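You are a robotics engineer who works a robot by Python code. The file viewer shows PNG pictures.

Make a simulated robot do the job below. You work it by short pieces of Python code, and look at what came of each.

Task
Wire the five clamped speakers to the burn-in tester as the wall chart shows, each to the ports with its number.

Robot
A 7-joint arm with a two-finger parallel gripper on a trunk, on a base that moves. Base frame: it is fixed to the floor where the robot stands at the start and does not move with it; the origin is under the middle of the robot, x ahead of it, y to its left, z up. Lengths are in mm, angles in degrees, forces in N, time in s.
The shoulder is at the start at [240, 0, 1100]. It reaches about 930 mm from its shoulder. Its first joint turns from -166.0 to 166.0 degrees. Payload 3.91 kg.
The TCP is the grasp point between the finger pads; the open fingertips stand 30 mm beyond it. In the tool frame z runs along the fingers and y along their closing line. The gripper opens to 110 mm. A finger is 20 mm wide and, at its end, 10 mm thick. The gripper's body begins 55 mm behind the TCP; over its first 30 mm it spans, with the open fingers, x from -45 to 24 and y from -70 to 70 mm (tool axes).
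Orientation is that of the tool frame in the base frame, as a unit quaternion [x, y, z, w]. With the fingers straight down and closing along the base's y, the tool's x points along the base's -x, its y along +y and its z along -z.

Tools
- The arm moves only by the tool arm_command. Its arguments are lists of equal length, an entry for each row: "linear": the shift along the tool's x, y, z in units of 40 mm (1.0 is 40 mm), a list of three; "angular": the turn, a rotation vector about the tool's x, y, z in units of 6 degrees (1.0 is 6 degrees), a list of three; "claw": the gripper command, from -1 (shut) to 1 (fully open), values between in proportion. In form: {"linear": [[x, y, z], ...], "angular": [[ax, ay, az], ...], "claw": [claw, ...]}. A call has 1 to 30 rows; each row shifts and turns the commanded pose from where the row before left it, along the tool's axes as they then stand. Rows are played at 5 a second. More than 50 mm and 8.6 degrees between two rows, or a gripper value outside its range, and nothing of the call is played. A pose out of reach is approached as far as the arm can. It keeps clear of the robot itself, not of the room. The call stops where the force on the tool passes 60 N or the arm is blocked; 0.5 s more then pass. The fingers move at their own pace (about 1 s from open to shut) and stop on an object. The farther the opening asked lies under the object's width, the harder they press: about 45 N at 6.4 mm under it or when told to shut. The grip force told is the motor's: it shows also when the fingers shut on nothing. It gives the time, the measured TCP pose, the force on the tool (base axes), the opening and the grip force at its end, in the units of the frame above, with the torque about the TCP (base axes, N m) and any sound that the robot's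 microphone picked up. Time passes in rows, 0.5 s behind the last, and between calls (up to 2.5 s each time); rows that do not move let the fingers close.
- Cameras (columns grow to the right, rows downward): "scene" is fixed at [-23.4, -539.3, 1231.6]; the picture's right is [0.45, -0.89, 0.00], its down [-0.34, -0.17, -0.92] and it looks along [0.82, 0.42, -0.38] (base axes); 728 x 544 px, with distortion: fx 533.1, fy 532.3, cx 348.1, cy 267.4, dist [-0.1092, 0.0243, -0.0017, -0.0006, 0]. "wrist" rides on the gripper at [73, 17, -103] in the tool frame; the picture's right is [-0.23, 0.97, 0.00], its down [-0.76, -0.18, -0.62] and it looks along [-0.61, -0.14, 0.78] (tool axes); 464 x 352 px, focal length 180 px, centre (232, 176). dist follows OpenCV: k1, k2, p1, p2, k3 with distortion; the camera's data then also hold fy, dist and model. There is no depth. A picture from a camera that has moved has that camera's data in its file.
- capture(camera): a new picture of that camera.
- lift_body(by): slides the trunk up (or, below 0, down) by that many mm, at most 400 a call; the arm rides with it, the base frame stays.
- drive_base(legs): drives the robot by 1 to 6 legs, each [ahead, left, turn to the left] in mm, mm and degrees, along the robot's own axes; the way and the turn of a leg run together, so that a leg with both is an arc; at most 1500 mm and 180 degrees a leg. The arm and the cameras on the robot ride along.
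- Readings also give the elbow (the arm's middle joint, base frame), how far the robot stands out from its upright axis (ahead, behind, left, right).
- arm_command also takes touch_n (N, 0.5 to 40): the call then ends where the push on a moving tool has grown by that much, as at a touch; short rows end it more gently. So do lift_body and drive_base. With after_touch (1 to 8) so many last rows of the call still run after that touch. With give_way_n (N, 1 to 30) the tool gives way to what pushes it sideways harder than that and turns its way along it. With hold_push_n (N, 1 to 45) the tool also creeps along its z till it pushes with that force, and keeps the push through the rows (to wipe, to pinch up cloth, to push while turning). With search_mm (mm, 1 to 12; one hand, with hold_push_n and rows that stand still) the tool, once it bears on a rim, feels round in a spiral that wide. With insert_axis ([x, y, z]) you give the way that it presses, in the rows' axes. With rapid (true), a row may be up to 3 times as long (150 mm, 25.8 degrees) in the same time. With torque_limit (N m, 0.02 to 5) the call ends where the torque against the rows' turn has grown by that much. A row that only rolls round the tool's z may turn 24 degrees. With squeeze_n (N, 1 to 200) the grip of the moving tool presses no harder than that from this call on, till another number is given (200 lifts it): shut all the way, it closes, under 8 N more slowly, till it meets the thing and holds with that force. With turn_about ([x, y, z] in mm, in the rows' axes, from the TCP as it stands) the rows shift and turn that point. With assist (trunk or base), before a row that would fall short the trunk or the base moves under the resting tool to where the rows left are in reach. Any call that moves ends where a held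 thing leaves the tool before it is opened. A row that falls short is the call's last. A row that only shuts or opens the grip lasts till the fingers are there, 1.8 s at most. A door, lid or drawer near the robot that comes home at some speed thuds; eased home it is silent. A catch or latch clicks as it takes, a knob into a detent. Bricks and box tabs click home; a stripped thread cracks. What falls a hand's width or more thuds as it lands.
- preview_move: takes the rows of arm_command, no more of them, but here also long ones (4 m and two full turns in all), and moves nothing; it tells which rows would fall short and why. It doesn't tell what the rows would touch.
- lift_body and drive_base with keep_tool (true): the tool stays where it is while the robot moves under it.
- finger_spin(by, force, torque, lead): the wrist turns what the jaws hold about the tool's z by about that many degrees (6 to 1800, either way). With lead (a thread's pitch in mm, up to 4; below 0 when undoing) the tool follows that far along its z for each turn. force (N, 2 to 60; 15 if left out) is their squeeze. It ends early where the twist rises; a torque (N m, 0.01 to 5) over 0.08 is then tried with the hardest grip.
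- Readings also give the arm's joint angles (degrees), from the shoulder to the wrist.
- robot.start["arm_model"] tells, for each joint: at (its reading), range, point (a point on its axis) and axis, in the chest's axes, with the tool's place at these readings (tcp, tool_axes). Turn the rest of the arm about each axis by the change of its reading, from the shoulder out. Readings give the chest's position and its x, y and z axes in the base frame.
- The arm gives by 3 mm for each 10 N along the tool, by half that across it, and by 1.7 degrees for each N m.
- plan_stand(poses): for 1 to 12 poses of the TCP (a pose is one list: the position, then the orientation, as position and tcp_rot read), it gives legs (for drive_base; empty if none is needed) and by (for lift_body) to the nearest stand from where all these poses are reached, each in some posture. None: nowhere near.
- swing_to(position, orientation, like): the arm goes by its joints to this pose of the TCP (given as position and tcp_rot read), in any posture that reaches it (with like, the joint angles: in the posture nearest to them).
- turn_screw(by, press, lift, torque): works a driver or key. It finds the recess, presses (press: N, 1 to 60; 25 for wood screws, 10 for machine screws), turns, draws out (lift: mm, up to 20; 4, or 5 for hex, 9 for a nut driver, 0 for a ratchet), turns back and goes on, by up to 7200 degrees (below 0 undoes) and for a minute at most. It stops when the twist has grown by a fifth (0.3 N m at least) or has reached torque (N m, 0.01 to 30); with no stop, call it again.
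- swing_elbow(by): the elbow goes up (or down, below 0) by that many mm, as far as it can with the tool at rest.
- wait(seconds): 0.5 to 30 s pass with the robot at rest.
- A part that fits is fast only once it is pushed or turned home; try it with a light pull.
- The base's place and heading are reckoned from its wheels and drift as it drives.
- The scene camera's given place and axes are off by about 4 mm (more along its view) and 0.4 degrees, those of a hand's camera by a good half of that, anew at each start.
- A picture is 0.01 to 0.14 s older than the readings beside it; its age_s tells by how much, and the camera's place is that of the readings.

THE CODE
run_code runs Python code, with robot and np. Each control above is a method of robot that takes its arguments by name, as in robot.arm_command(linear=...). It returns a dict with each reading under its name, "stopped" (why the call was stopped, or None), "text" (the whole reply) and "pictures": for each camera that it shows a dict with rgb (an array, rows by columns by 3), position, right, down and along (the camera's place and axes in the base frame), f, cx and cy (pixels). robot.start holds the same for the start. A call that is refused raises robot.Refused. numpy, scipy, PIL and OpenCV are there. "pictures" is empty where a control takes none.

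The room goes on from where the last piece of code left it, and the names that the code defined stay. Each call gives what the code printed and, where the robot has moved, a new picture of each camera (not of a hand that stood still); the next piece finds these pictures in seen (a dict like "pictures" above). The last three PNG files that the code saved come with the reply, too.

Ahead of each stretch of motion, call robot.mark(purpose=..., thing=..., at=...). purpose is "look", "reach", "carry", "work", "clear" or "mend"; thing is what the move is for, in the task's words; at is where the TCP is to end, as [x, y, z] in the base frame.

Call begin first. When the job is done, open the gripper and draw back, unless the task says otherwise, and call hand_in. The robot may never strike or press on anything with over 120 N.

Request:
begin()

```text
The code runs in /workdir/runs/start0.
t: 0.0
position: [590.8, 226.8, 1049.7]
tcp_rot: [-0.001, 1.0, 0.0, 0.0]
contact_force: [0.3, 0.2, 0.0]
ft_torque: [0.0, -0.01, -0.02]
gripper_width: 110.3
gripper_force: 0.0
joint angles: [-89.4, 92.8, 67.7, 115.4, 77.3, 108.8, 151.3]
elbow: [276.2, 358.0, 1131.5]
trunk travel left (down, up): [-615.0, 67.0]
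robot x, y, heading: [-0.4, -1.6, 0.1]
stands out: [639.0, 340.0, 424.0, 340.0]
chest position: [140.6, 0.4, 1100.7]
chest axes: [[1.0, 0.0, 0.0], [0.0, 1.0, 0.0], [0.0, 0.0, 1.0]]
at 0 s; pictures: scene, wrist
```

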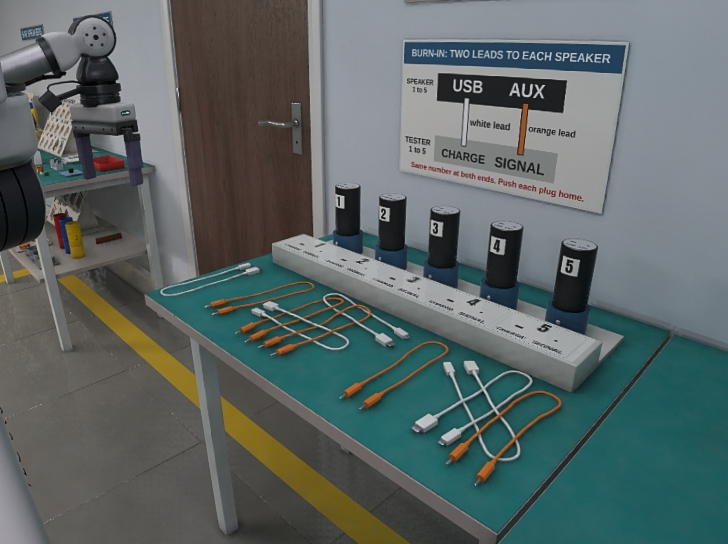

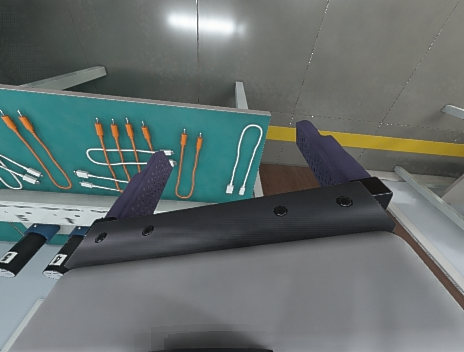

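```python
import numpy as np, cv2, json
from PIL import Image
s=robot.start
for k,v in s.items():
    if k not in('pictures',):
        print(k, v)
for c,p in s['pictures'].items():
    print(c,{k:(v if k!='rgb' else v.shape) for k,v in p.items()})
im=s['pictures']['scene']['rgb']
Image.fromarray(im).save('s0.png')
Image.fromarray(im[170:400,250:640]).resize((1560,920),Image.LANCZOS).save('a.png')
Image.fromarray(im[240:400,140:460]).resize((1600,800),Image.LANCZOS).save('b.png')
Image.fromarray(im[320:520,320:600]).resize((1400,1000),Image.LANCZOS).save('c.png')
```

```text
stopped None
text t: 0.0
position: [590.8, 226.8, 1049.7]
tcp_rot: [-0.001, 1.0, 0.0, 0.0]
contact_force: [0.3, 0.2, 0.0]
ft_torque: [0.0, -0.01, -0.02]
gripper_width: 110.3
gripper_force: 0.0
joint angles: [-89.4, 92.8, 67.7, 115.4, 77.3, 108.8, 151.3]
elbow: [276.2, 358.0, 1131.5]
trunk travel left (down, up): [-615.0, 67.0]
robot x, y, heading: [-0.4, -1.6, 0.1]
stands out: [639.0, 340.0, 424.0, 340.0]
chest position: [140.6, 0.4, 1100.7]
chest axes: [[1.0, 0.0, 0.0], [0.0, 1.0, 0.0], [0.0, 0.0, 1.0]]
t 0.0
position [590.8, 226.8, 1049.7]
tcp_rot [-0.001, 1.0, 0.0, 0.0]
contact_force [0.3, 0.2, 0.0]
ft_torque [0.0, -0.01, -0.02]
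gripper_width 110.3
gripper_force 0.0
joint angles [-89.4, 92.8, 67.7, 115.4, 77.3, 108.8, 151.3]
elbow [276.2, 358.0, 1131.5]
trunk travel left (down, up) [-615.0, 67.0]
robot x, y, heading [-0.4, -1.6, 0.1]
stands out [639.0, 340.0, 424.0, 340.0]
chest position [140.6, 0.4, 1100.7]
chest axes [[1.0, 0.0, 0.0], [0.0, 1.0, 0.0], [0.0, 0.0, 1.0]]
arm_model {'at': [-89.41, 92.85, 67.66, 115.4, 77.32, 108.76, 151.34], 'range': [[-164.0, 164.0], [-66.0, 124.0], [-147.0, 147.0], [2.0, 147.0], [-164.0, 164.0], [-115.0, 115.0], [-172.0, 172.0]], 'point': [[100.0, 0.0, 100.0], [100.0, 0.0, 0.0], [101.1, 107.9, 5.4], [136.3, 358.5, 31.3], [246.4, 337.6, 75.7], [449.8, 226.5, 154.4], [449.8, 226.5, 84.4]], 'axis': [[0.0, 0.0, -1.0], [0.9999, -0.0103, 0.0], [0.0103, 0.9987, 0.0497], [0.3805, 0.042, -0.9238], [0.8309, -0.4541, 0.3216], [0.4796, 0.8775, -0.0001], [-0.0001, -0.0001, -1.0]], 'slides': [False, False, False, False, False, False, False], 'tcp': [449.8, 226.5, -50.6], 'tool_axes': [[-1.0, 0.0, 0.0001], [0.0, 1.0, -0.0001], [-0.0001, -0.0001, -1.0]]}
scene {'position': array([ -23.4, -539.3, 1231.6]), 'right': array([ 0.452, -0.892,  0.   ]), 'down': array([-0.3405, -0.1725, -0.9243]), 'along': array([ 0.8245,  0.4178, -0.3817]), 'f': 533.1, 'cx': 348.1, 'cy': 267.4, 'fy': 532.3, 'dist': array([-0.1092,  0.0243, -0.0017, -0.0006,  0.    ]), 'model': 'radial', 'age_s': 0.049, 'rgb': (544, 728, 3)}
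wrist {'position': array([ 518. ,  243.9, 1151. ]), 'right': array([ 2.281e-01,  9.736e-01, -3.000e-04]), 'down': array([ 0.7609, -0.1781,  0.6239]), 'along': array([ 0.6074, -0.1425, -0.7815]), 'f': 179.8, 'cx': 232.0, 'cy': 176.0, 'age_s': 0.038, 'rgb': (352, 464, 3)}
at 0 s; pictures: a.png, b.png, c.png
```

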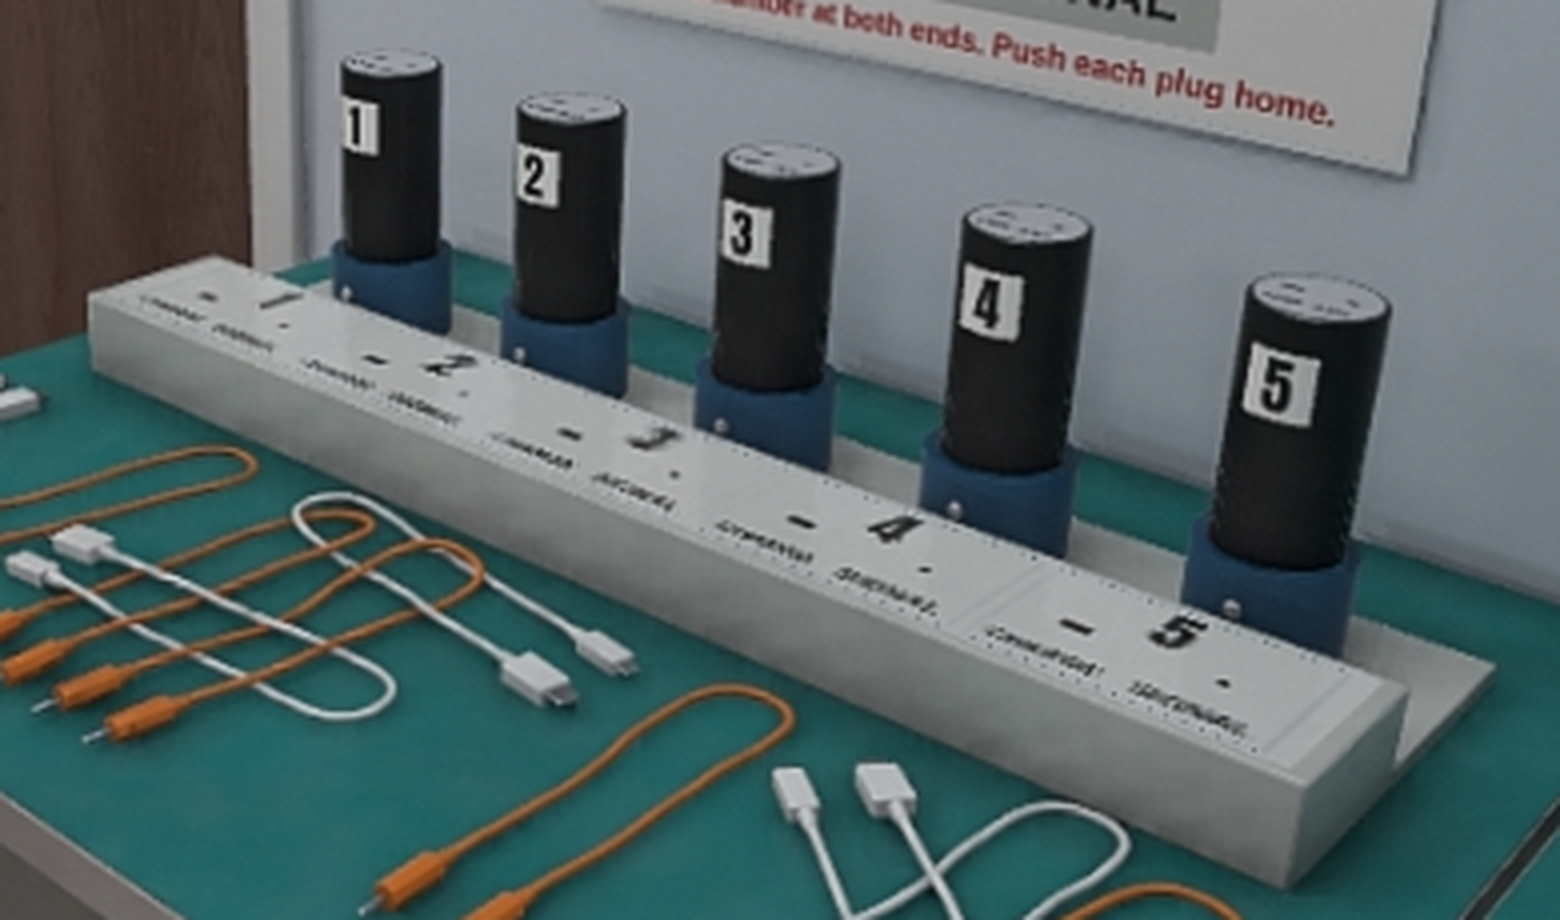

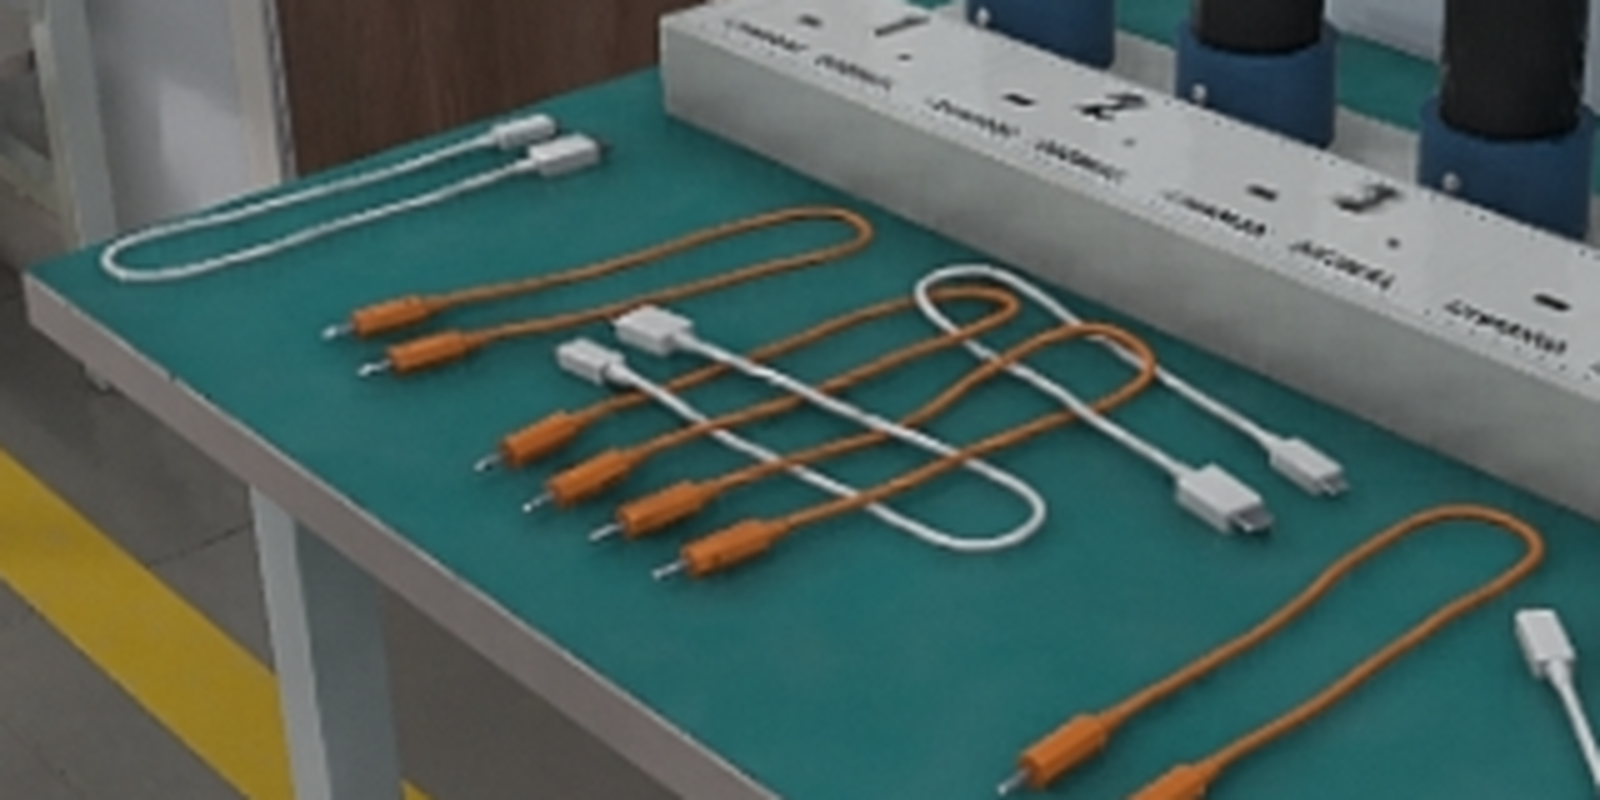

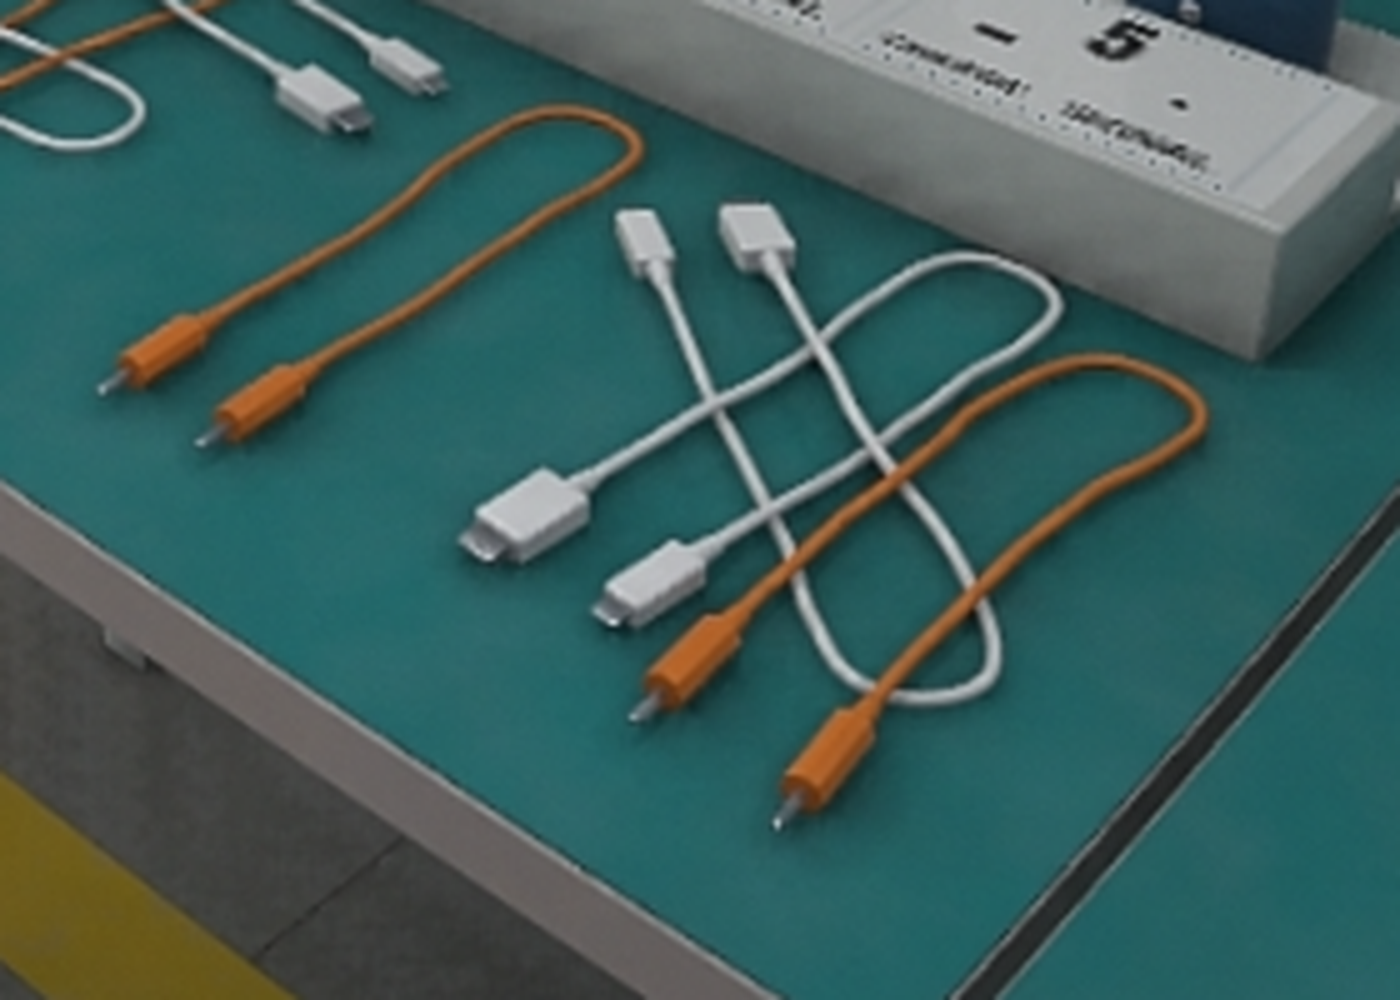

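```python
w=s['pictures']['wrist']['rgb']
Image.fromarray(w[70:290,0:290]).resize((1450,1100),Image.LANCZOS).save('a.png')
Image.fromarray(im[20:230,390:640]).resize((1250,1050),Image.LANCZOS).save('b.png')
Image.fromarray(im[0:260,0:260]).resize((1300,1300),Image.LANCZOS).save('c.png')
import os; print(os.listdir('.'))
print([m for m in dir(robot) if not m.startswith('_')])
```

```text
['now.json', '.link', 's0.png', '.new', 'a.png', '.mark', 'c.png', '.shown', 'printed.txt', 'pics', 'b.png']
['Refused', 'start']
at 0 s; pictures: a.png, b.png, c.png
```

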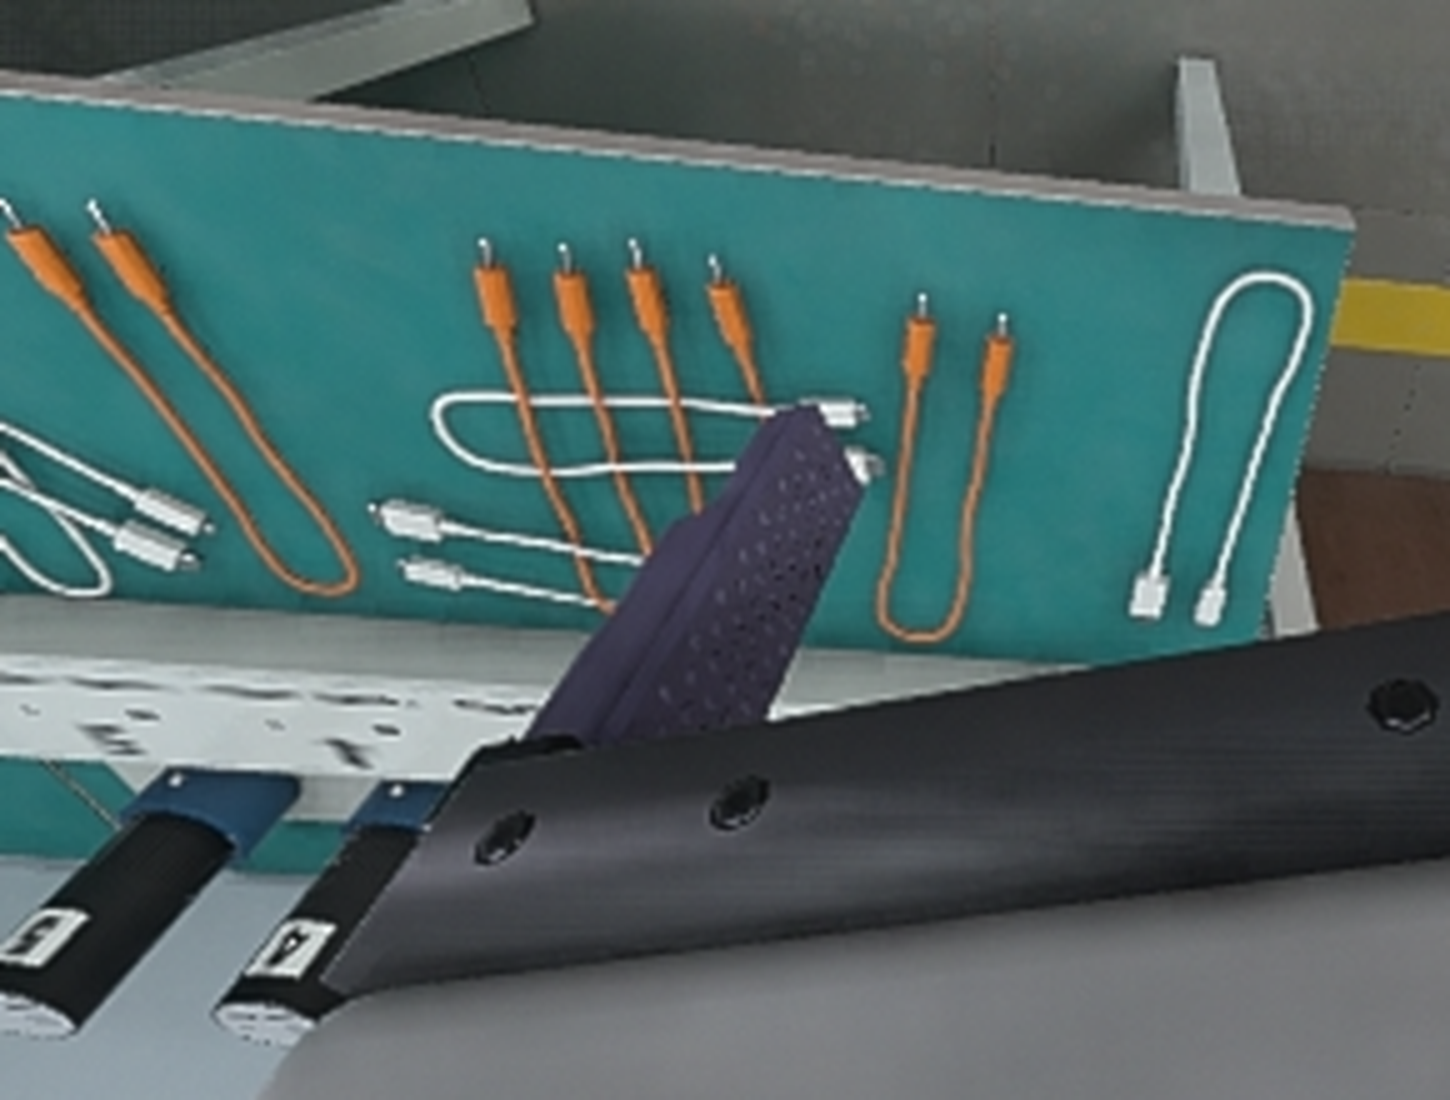

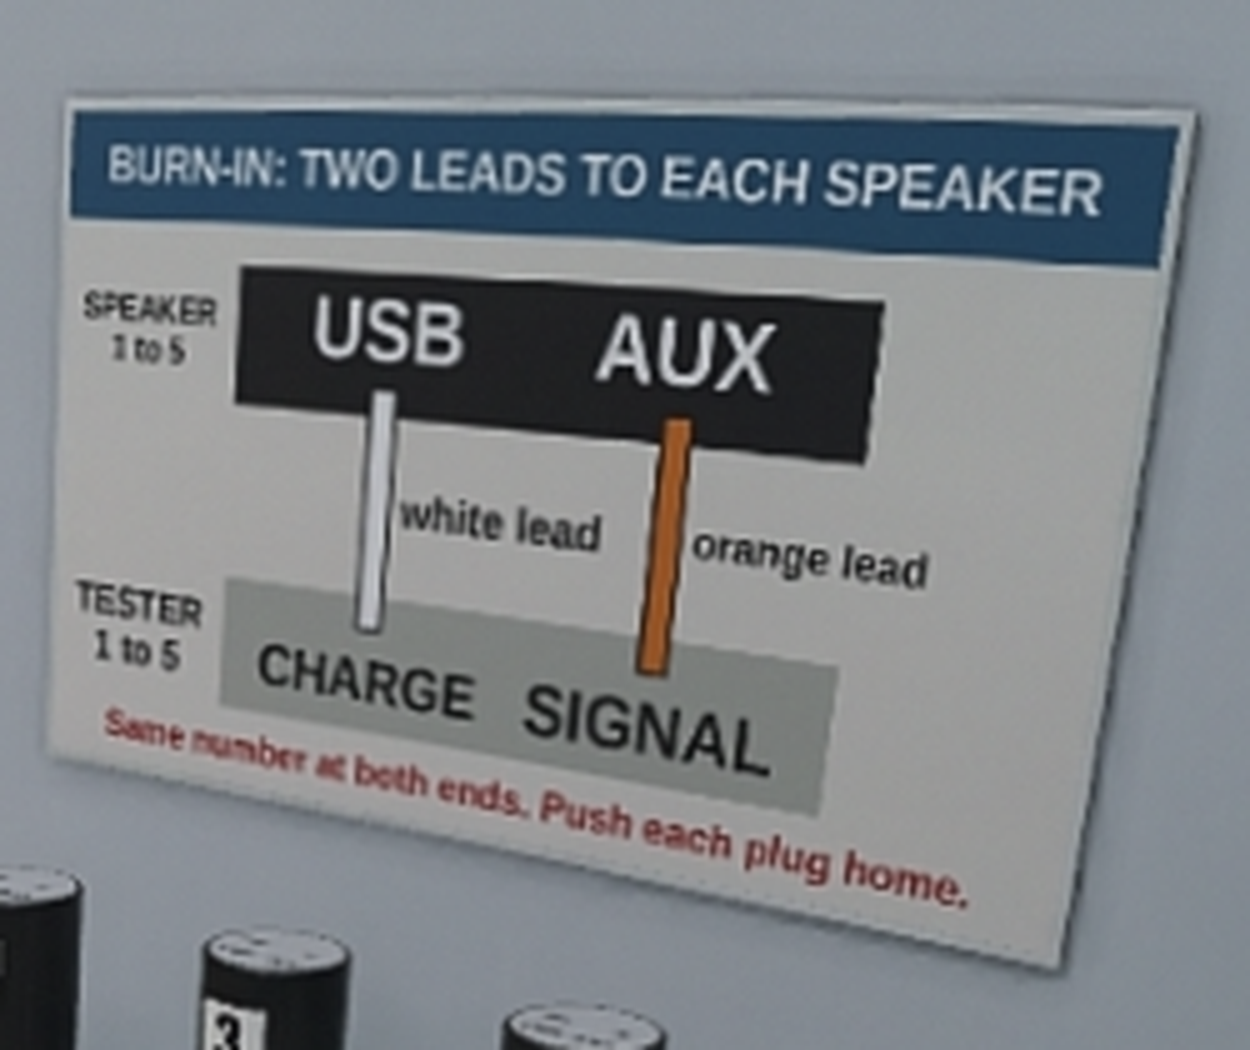

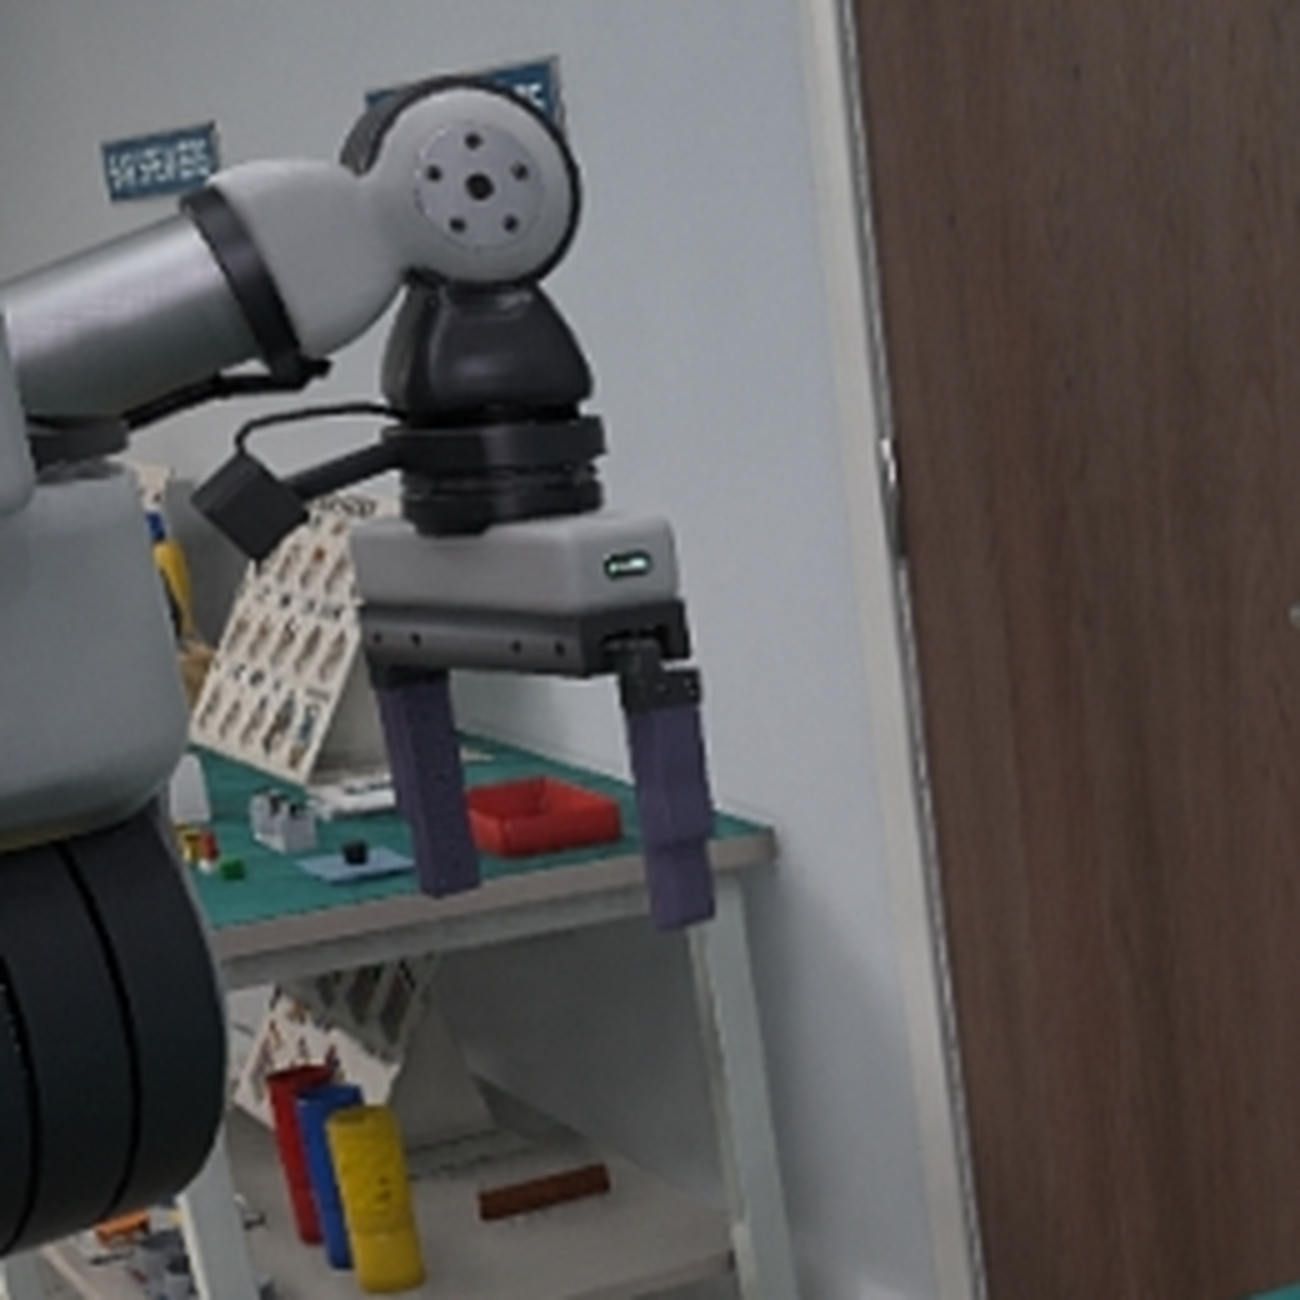

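```python
lib = r'''
import numpy as np, cv2
from PIL import Image, ImageDraw
from scipy.spatial.transform import Rotation as Rot, Slerp
def camR(p):
    R=np.array([p['right'],p['down'],p['along']],float).T
    u,_,vt=np.linalg.svd(R); return u@vt
def camK(p): return np.array([[p['f'],0,p['cx']],[0,p.get('fy',p['f']),p['cy']],[0,0,1.]])
def camD(p): return np.array(p.get('dist',np.zeros(5)),float)
def proj(p,X):
    X=np.asarray(X,float); sh=X.shape[:-1]; X=X.reshape(-1,3)
    c=(X-p['position'])@camR(p); x=c[:,0]/c[:,2]; y=c[:,1]/c[:,2]
    k1,k2,p1,p2,k3=camD(p); r2=x*x+y*y; f=1+k1*r2+k2*r2*r2+k3*r2**3
    xd=x*f+2*p1*x*y+p2*(r2+2*x*x); yd=y*f+p1*(r2+2*y*y)+2*p2*x*y
    K=camK(p); o=np.stack([K[0,0]*xd+K[0,2],K[1,1]*yd+K[1,2]],-1)
    o[c[:,2]<=0]=-1e4
    return o.reshape(sh+(2,))
def ray(p,uv):
    n=cv2.undistortPointsIter(np.array(uv,float).reshape(1,1,2),camK(p),camD(p),None,None,(3,50,1e-10))[0,0]
    d=camR(p)@np.array([n[0],n[1],1]); return d/np.linalg.norm(d)
def onz(p,uv,z):
    d=ray(p,uv); o=np.array(p['position'],float); return o+d*(z-o[2])/d[2]
def tri(obs):
    A=np.zeros((3,3)); b=np.zeros(3)
    for p,uv in obs:
        d=ray(p,uv); M=np.eye(3)-np.outer(d,d); A+=M; b+=M@p['position']
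    X=np.linalg.solve(A,b)
    return X,[np.round(proj(p,X)-uv,1) for p,uv in obs]
def ortho(p,z,x0,x1,y0,y1,sc=2,grid=None,name=None):
    # picture: up = +x, left = +y
    xs=np.arange(x1,x0,-1/sc); ys=np.arange(y1,y0,-1/sc)
    X,Y=np.meshgrid(xs,ys,indexing='ij')
    uv=proj(p,np.stack([X,Y,np.full_like(X,z)],-1)).astype(np.float32)
    o=cv2.remap(p['rgb'],uv[...,0],uv[...,1],cv2.INTER_CUBIC)
    if grid:
        o2=o.copy()
        for x in np.arange(np.ceil(x0/grid)*grid,x1,grid):
            r=int(round((x1-x)*sc)); cv2.line(o2,(0,r),(o.shape[1],r),(255,255,0),1); cv2.putText(o,'%d'%x,(2,r-2),0,.45,(255,255,0),1); cv2.putText(o2,'%d'%x,(2,r-2),0,.45,(255,255,0),1)
        for y in np.arange(np.ceil(y0/grid)*grid,y1,grid):
            c=int(round((y1-y)*sc)); cv2.line(o2,(c,0),(c,o.shape[0]),(255,255,0),1); cv2.putText(o,'%d'%y,(c+2,12),0,.45,(255,255,0),1); cv2.putText(o2,'%d'%y,(c+2,12),0,.45,(255,255,0),1)
        o=cv2.addWeighted(o,.7,o2,.3,0)
    if name: Image.fromarray(o).save(name)
    return o
def zoom(p,u0,v0,u1,v1,sc,name=None,pts=None,segs=None,grid=None,gain=1):
    rgb=p['rgb'] if isinstance(p,dict) else p
    us=u0+np.arange(int((u1-u0)*sc))/sc; vs=v0+np.arange(int((v1-v0)*sc))/sc
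    U,V=np.meshgrid(us,vs)
    o=cv2.remap(rgb,U.astype(np.float32),V.astype(np.float32),cv2.INTER_CUBIC)
    if gain!=1: o=np.clip(o.astype(float)*gain,0,255).astype(np.uint8)
    f=lambda q:(int(round((q[0]-u0)*sc)),int(round((q[1]-v0)*sc)))
    if grid:
        for u in np.arange(np.ceil(u0/grid)*grid,u1,grid):
            c=f((u,v0))[0]; cv2.line(o,(c,0),(c,8),(255,255,0),1); cv2.putText(o,'%d'%u,(c+2,20),0,.4,(255,255,0),1)
        for v in np.arange(np.ceil(v0/grid)*grid,v1,grid):
            r=f((u0,v))[1]; cv2.line(o,(0,r),(8,r),(255,255,0),1); cv2.putText(o,'%d'%v,(10,r+4),0,.4,(255,255,0),1)
    if pts is not None:
        for q in pts: cv2.drawMarker(o,f(q),(255,0,0),cv2.MARKER_CROSS,9,1)
    if segs is not None:
        for a,b in segs: cv2.line(o,f(a),f(b),(255,0,255),1,cv2.LINE_AA)
    if name: Image.fromarray(o).save(name)
    return o
np.set_printoptions(precision=2,suppress=True,linewidth=160)
'''
open('lib.py','w').write(lib); exec(lib)
S0=s['pictures']['scene']; W0=s['pictures']['wrist']
def fb(x,y): return (140+x/5-.4,240+y/5-.4)
def fa(x,y): return (250+x/4-.375,170+y/4-.375)
def fc(x,y): return (320+x/5-.4,320+y/5-.4)
def fw(x,y): return (x/5-.4,70+y/5-.4)
pairs={'o1a':(fb(328,332),fw(1002,316)),'o1b':(fb(362,372),fw(922,297)),'o2a':(fb(478,466),fw(713,258)),'o2b':(fb(526,508),fw(632,241)),'o3a':(fb(592,538),fw(562,246)),'o3b':(fb(656,575),fw(484,241)),'o4a':(fc(100,390),fw(92,203)),
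'corner':(fb(25,272),fw(1355,230)),'A':(fb(1220,490),fw(412,520)),'A1':(fb(563,150),fw(1148,598)),
'ch5':(fa(1077,627),fw(143,715)),'sg5':(fa(1223,683),fw(29,709)),'ch4':(fa(801,522),fw(387,731)),'sg4':(fa(925,569),fw(274,725)),'sp5':(fa(1318,298),fw(20,1015)),'sp4':(fa(1027,223),fw(270,1022))}
for k,(a,b) in pairs.items(): print(k,*tri([(S0,a),(W0,b)]))
```

```text
o1a [677.61 130.46 765.73] [array([-0.3,  0.3]), array([-0.1,  0.4])]
o1b [660.38  98.14 764.28] [array([-0.,  0.]), array([-0.,  0.])]
o2a [622.96  14.18 763.43] [array([-0.3,  0.2]), array([-0.1,  0.3])]
o2b [608.48 -17.51 762.03] [array([-0.4,  0.4]), array([-0.1,  0.4])]
o3a [603.42 -49.24 761.53] [array([-0.4,  0.3]), array([-0.1,  0.4])]
o3b [593.86 -81.83 761.18] [array([-0.5,  0.4]), array([-0.1,  0.5])]
o4a [ 541.69 -237.54  759.63] [array([-0.9,  1. ]), array([-0.2,  0.9])]
corner [675.95 294.57 757.82] [array([ 0.5, -0.2]), array([ 0.2, -0.5])]
A [ 721.56 -228.35  763.51] [array([-1.3,  1.9]), array([-0.5,  1.4])]
A1 [863.65 154.   768.32] [array([-0.6,  0.7]), array([-0.2,  0.7])]
ch5 [ 789.45 -443.41  804.18] [array([-1. ,  2.1]), array([-0.7,  1.3])]
sg5 [ 769.96 -505.33  803.38] [array([-1. ,  2.1]), array([-0.7,  1.2])]
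ch4 [ 833.73 -310.73  805.23] [array([-0.9,  1.7]), array([-0.5,  1.2])]
sg4 [ 813.79 -373.14  804.72] [array([-0.9,  1.7]), array([-0.5,  1.1])]
sp5 [ 891.37 -511.87  927.02] [array([-0.8,  2.6]), array([-1.2,  1.8])]
sp4 [ 930.97 -379.88  928.11] [array([-0.9,  2.8]), array([-1.1,  2.2])]
at 0 s; pictures: none, as the robot has not moved
```

```python
o=ortho(S0,763,380,1000,-620,340,sc=1.6,grid=50,name='a.png')
o=ortho(W0,763,380,1000,-620,340,sc=1.6,grid=50,name='b.png')
o=ortho(S0,804,700,1100,-620,260,sc=1.8,grid=50,name='c.png')
```

```text
at 0 s; pictures: a.png, b.png, c.png
```

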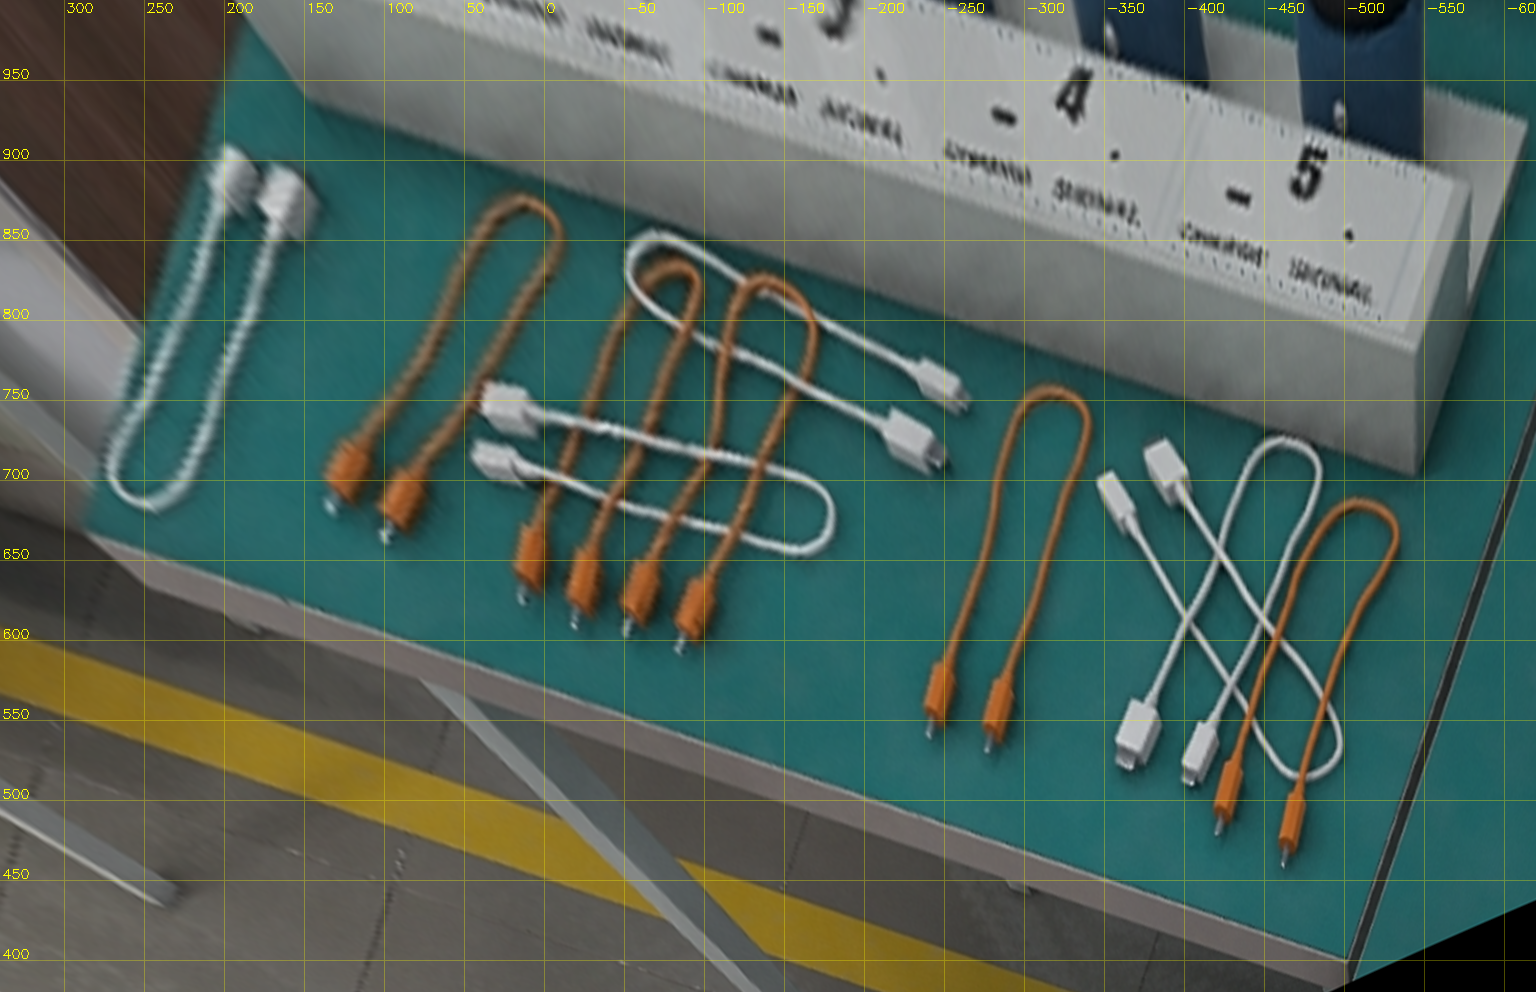

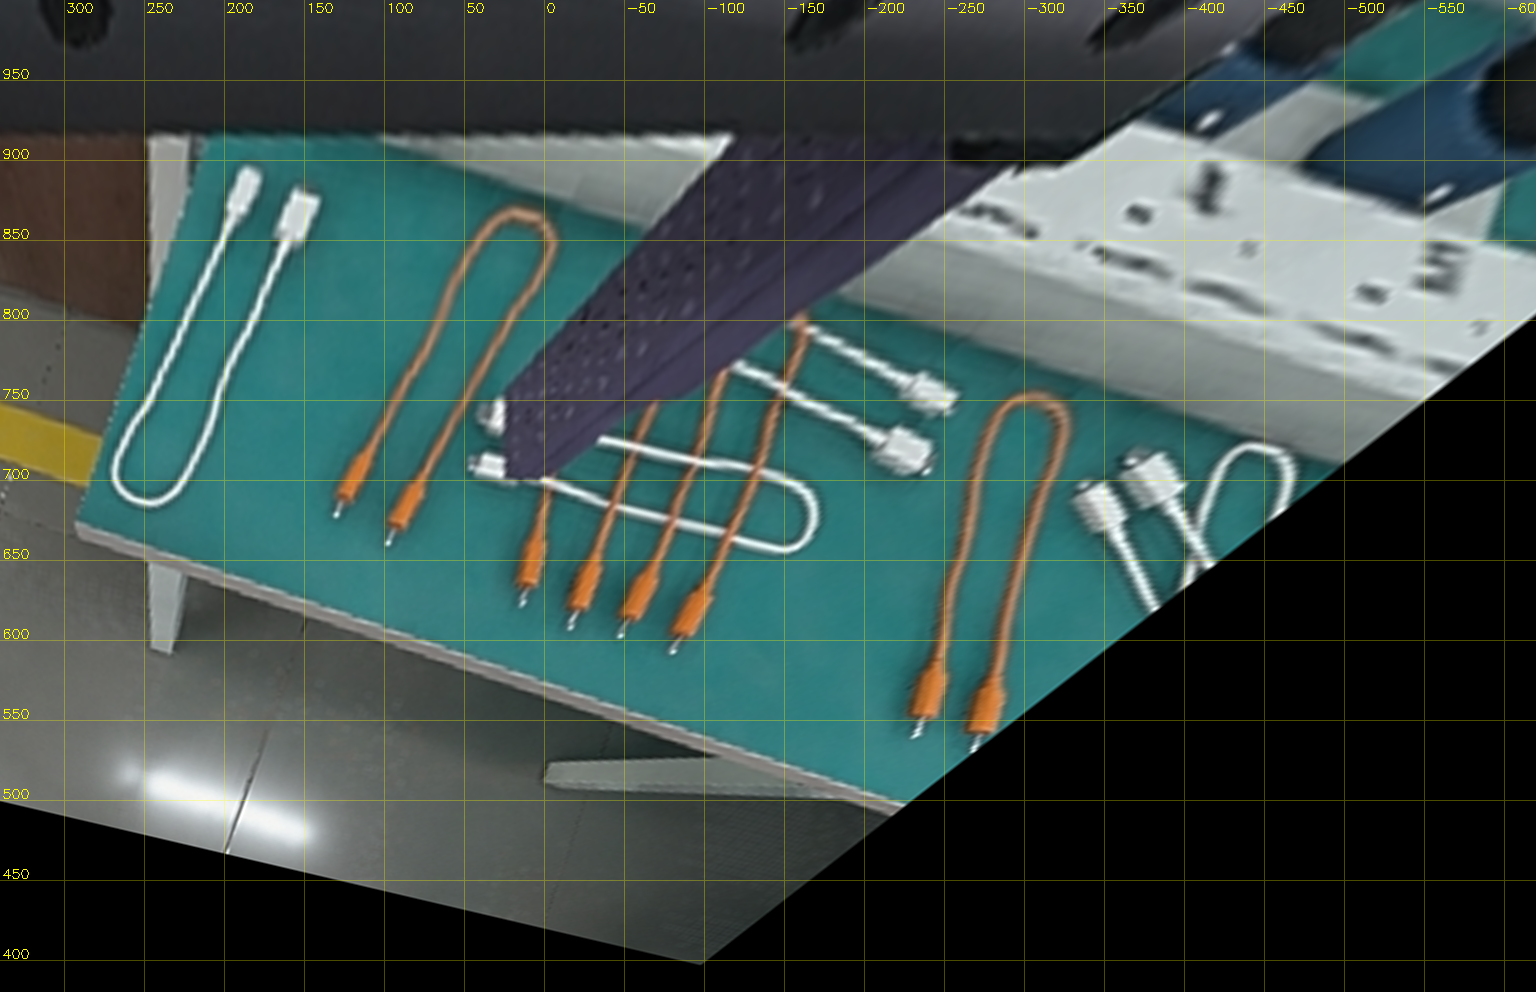

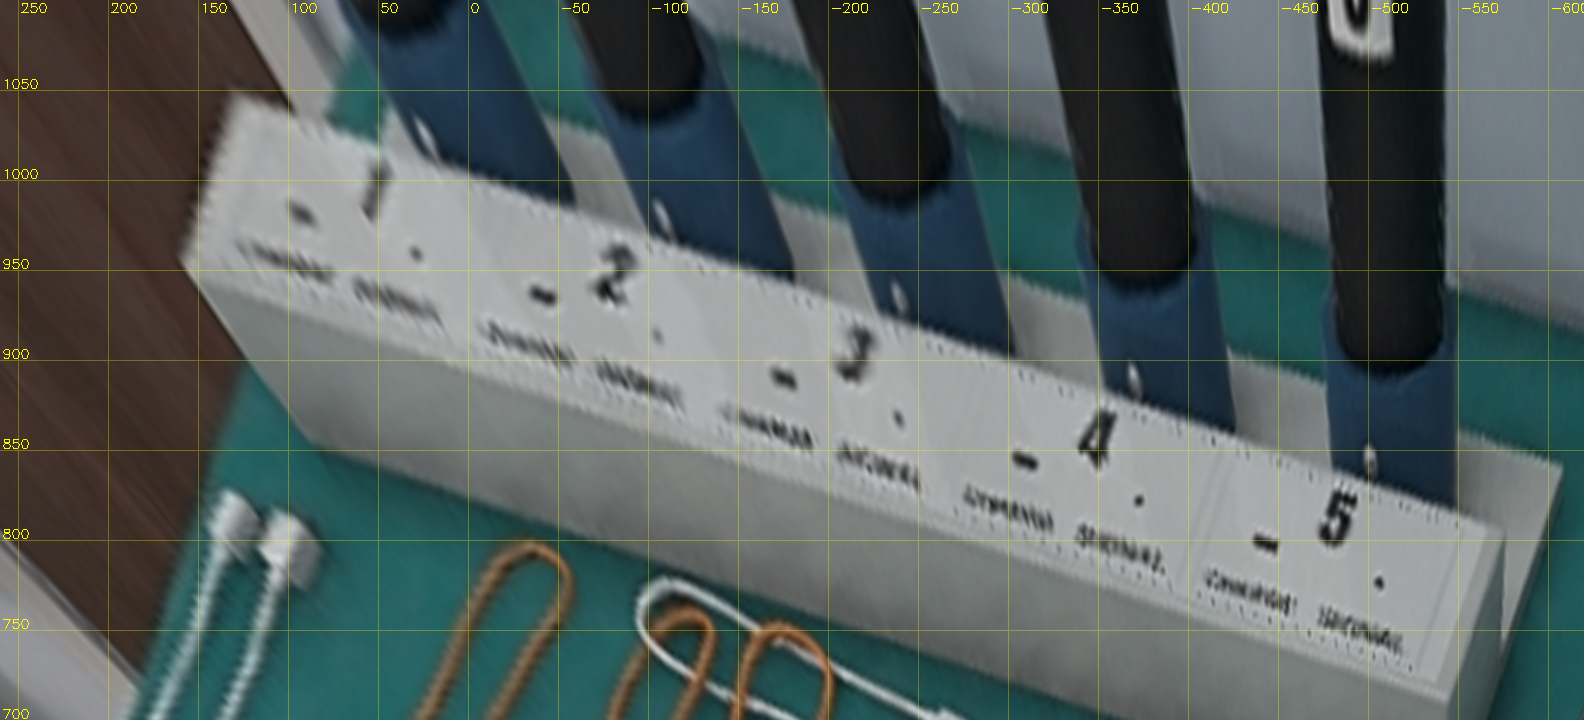

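```python
import time
t=time.time()
caps=[robot.capture(camera='scene') for i in range(4)]
print(time.time()-t, caps[-1]['text'][:300])
ims=[c['pictures']['scene']['rgb'].astype(float) for c in caps]
print([np.abs(i-ims[0]).mean() for i in ims], np.abs(ims[0]-S0['rgb']).mean())
SA=dict(S0); SA['rgb']=np.mean(ims+[S0['rgb']],0).round().astype(np.uint8)
o=ortho(SA,927,820,1130,-580,80,sc=2.4,grid=50,name='a.png')
zoom(SA,225,280,415,365,8,'b.png',grid=10,gain=1.3)
zoom(SA,400,350,570,490,8,'c.png',grid=10,gain=1.3);
```

```text
4.76912260055542 taken
[np.float64(0.0), np.float64(0.7993478641456583), np.float64(0.8001323125404007), np.float64(0.8005750377073907)] 0.7985044979530274
at 0 s; pictures: a.png, b.png, c.png
```

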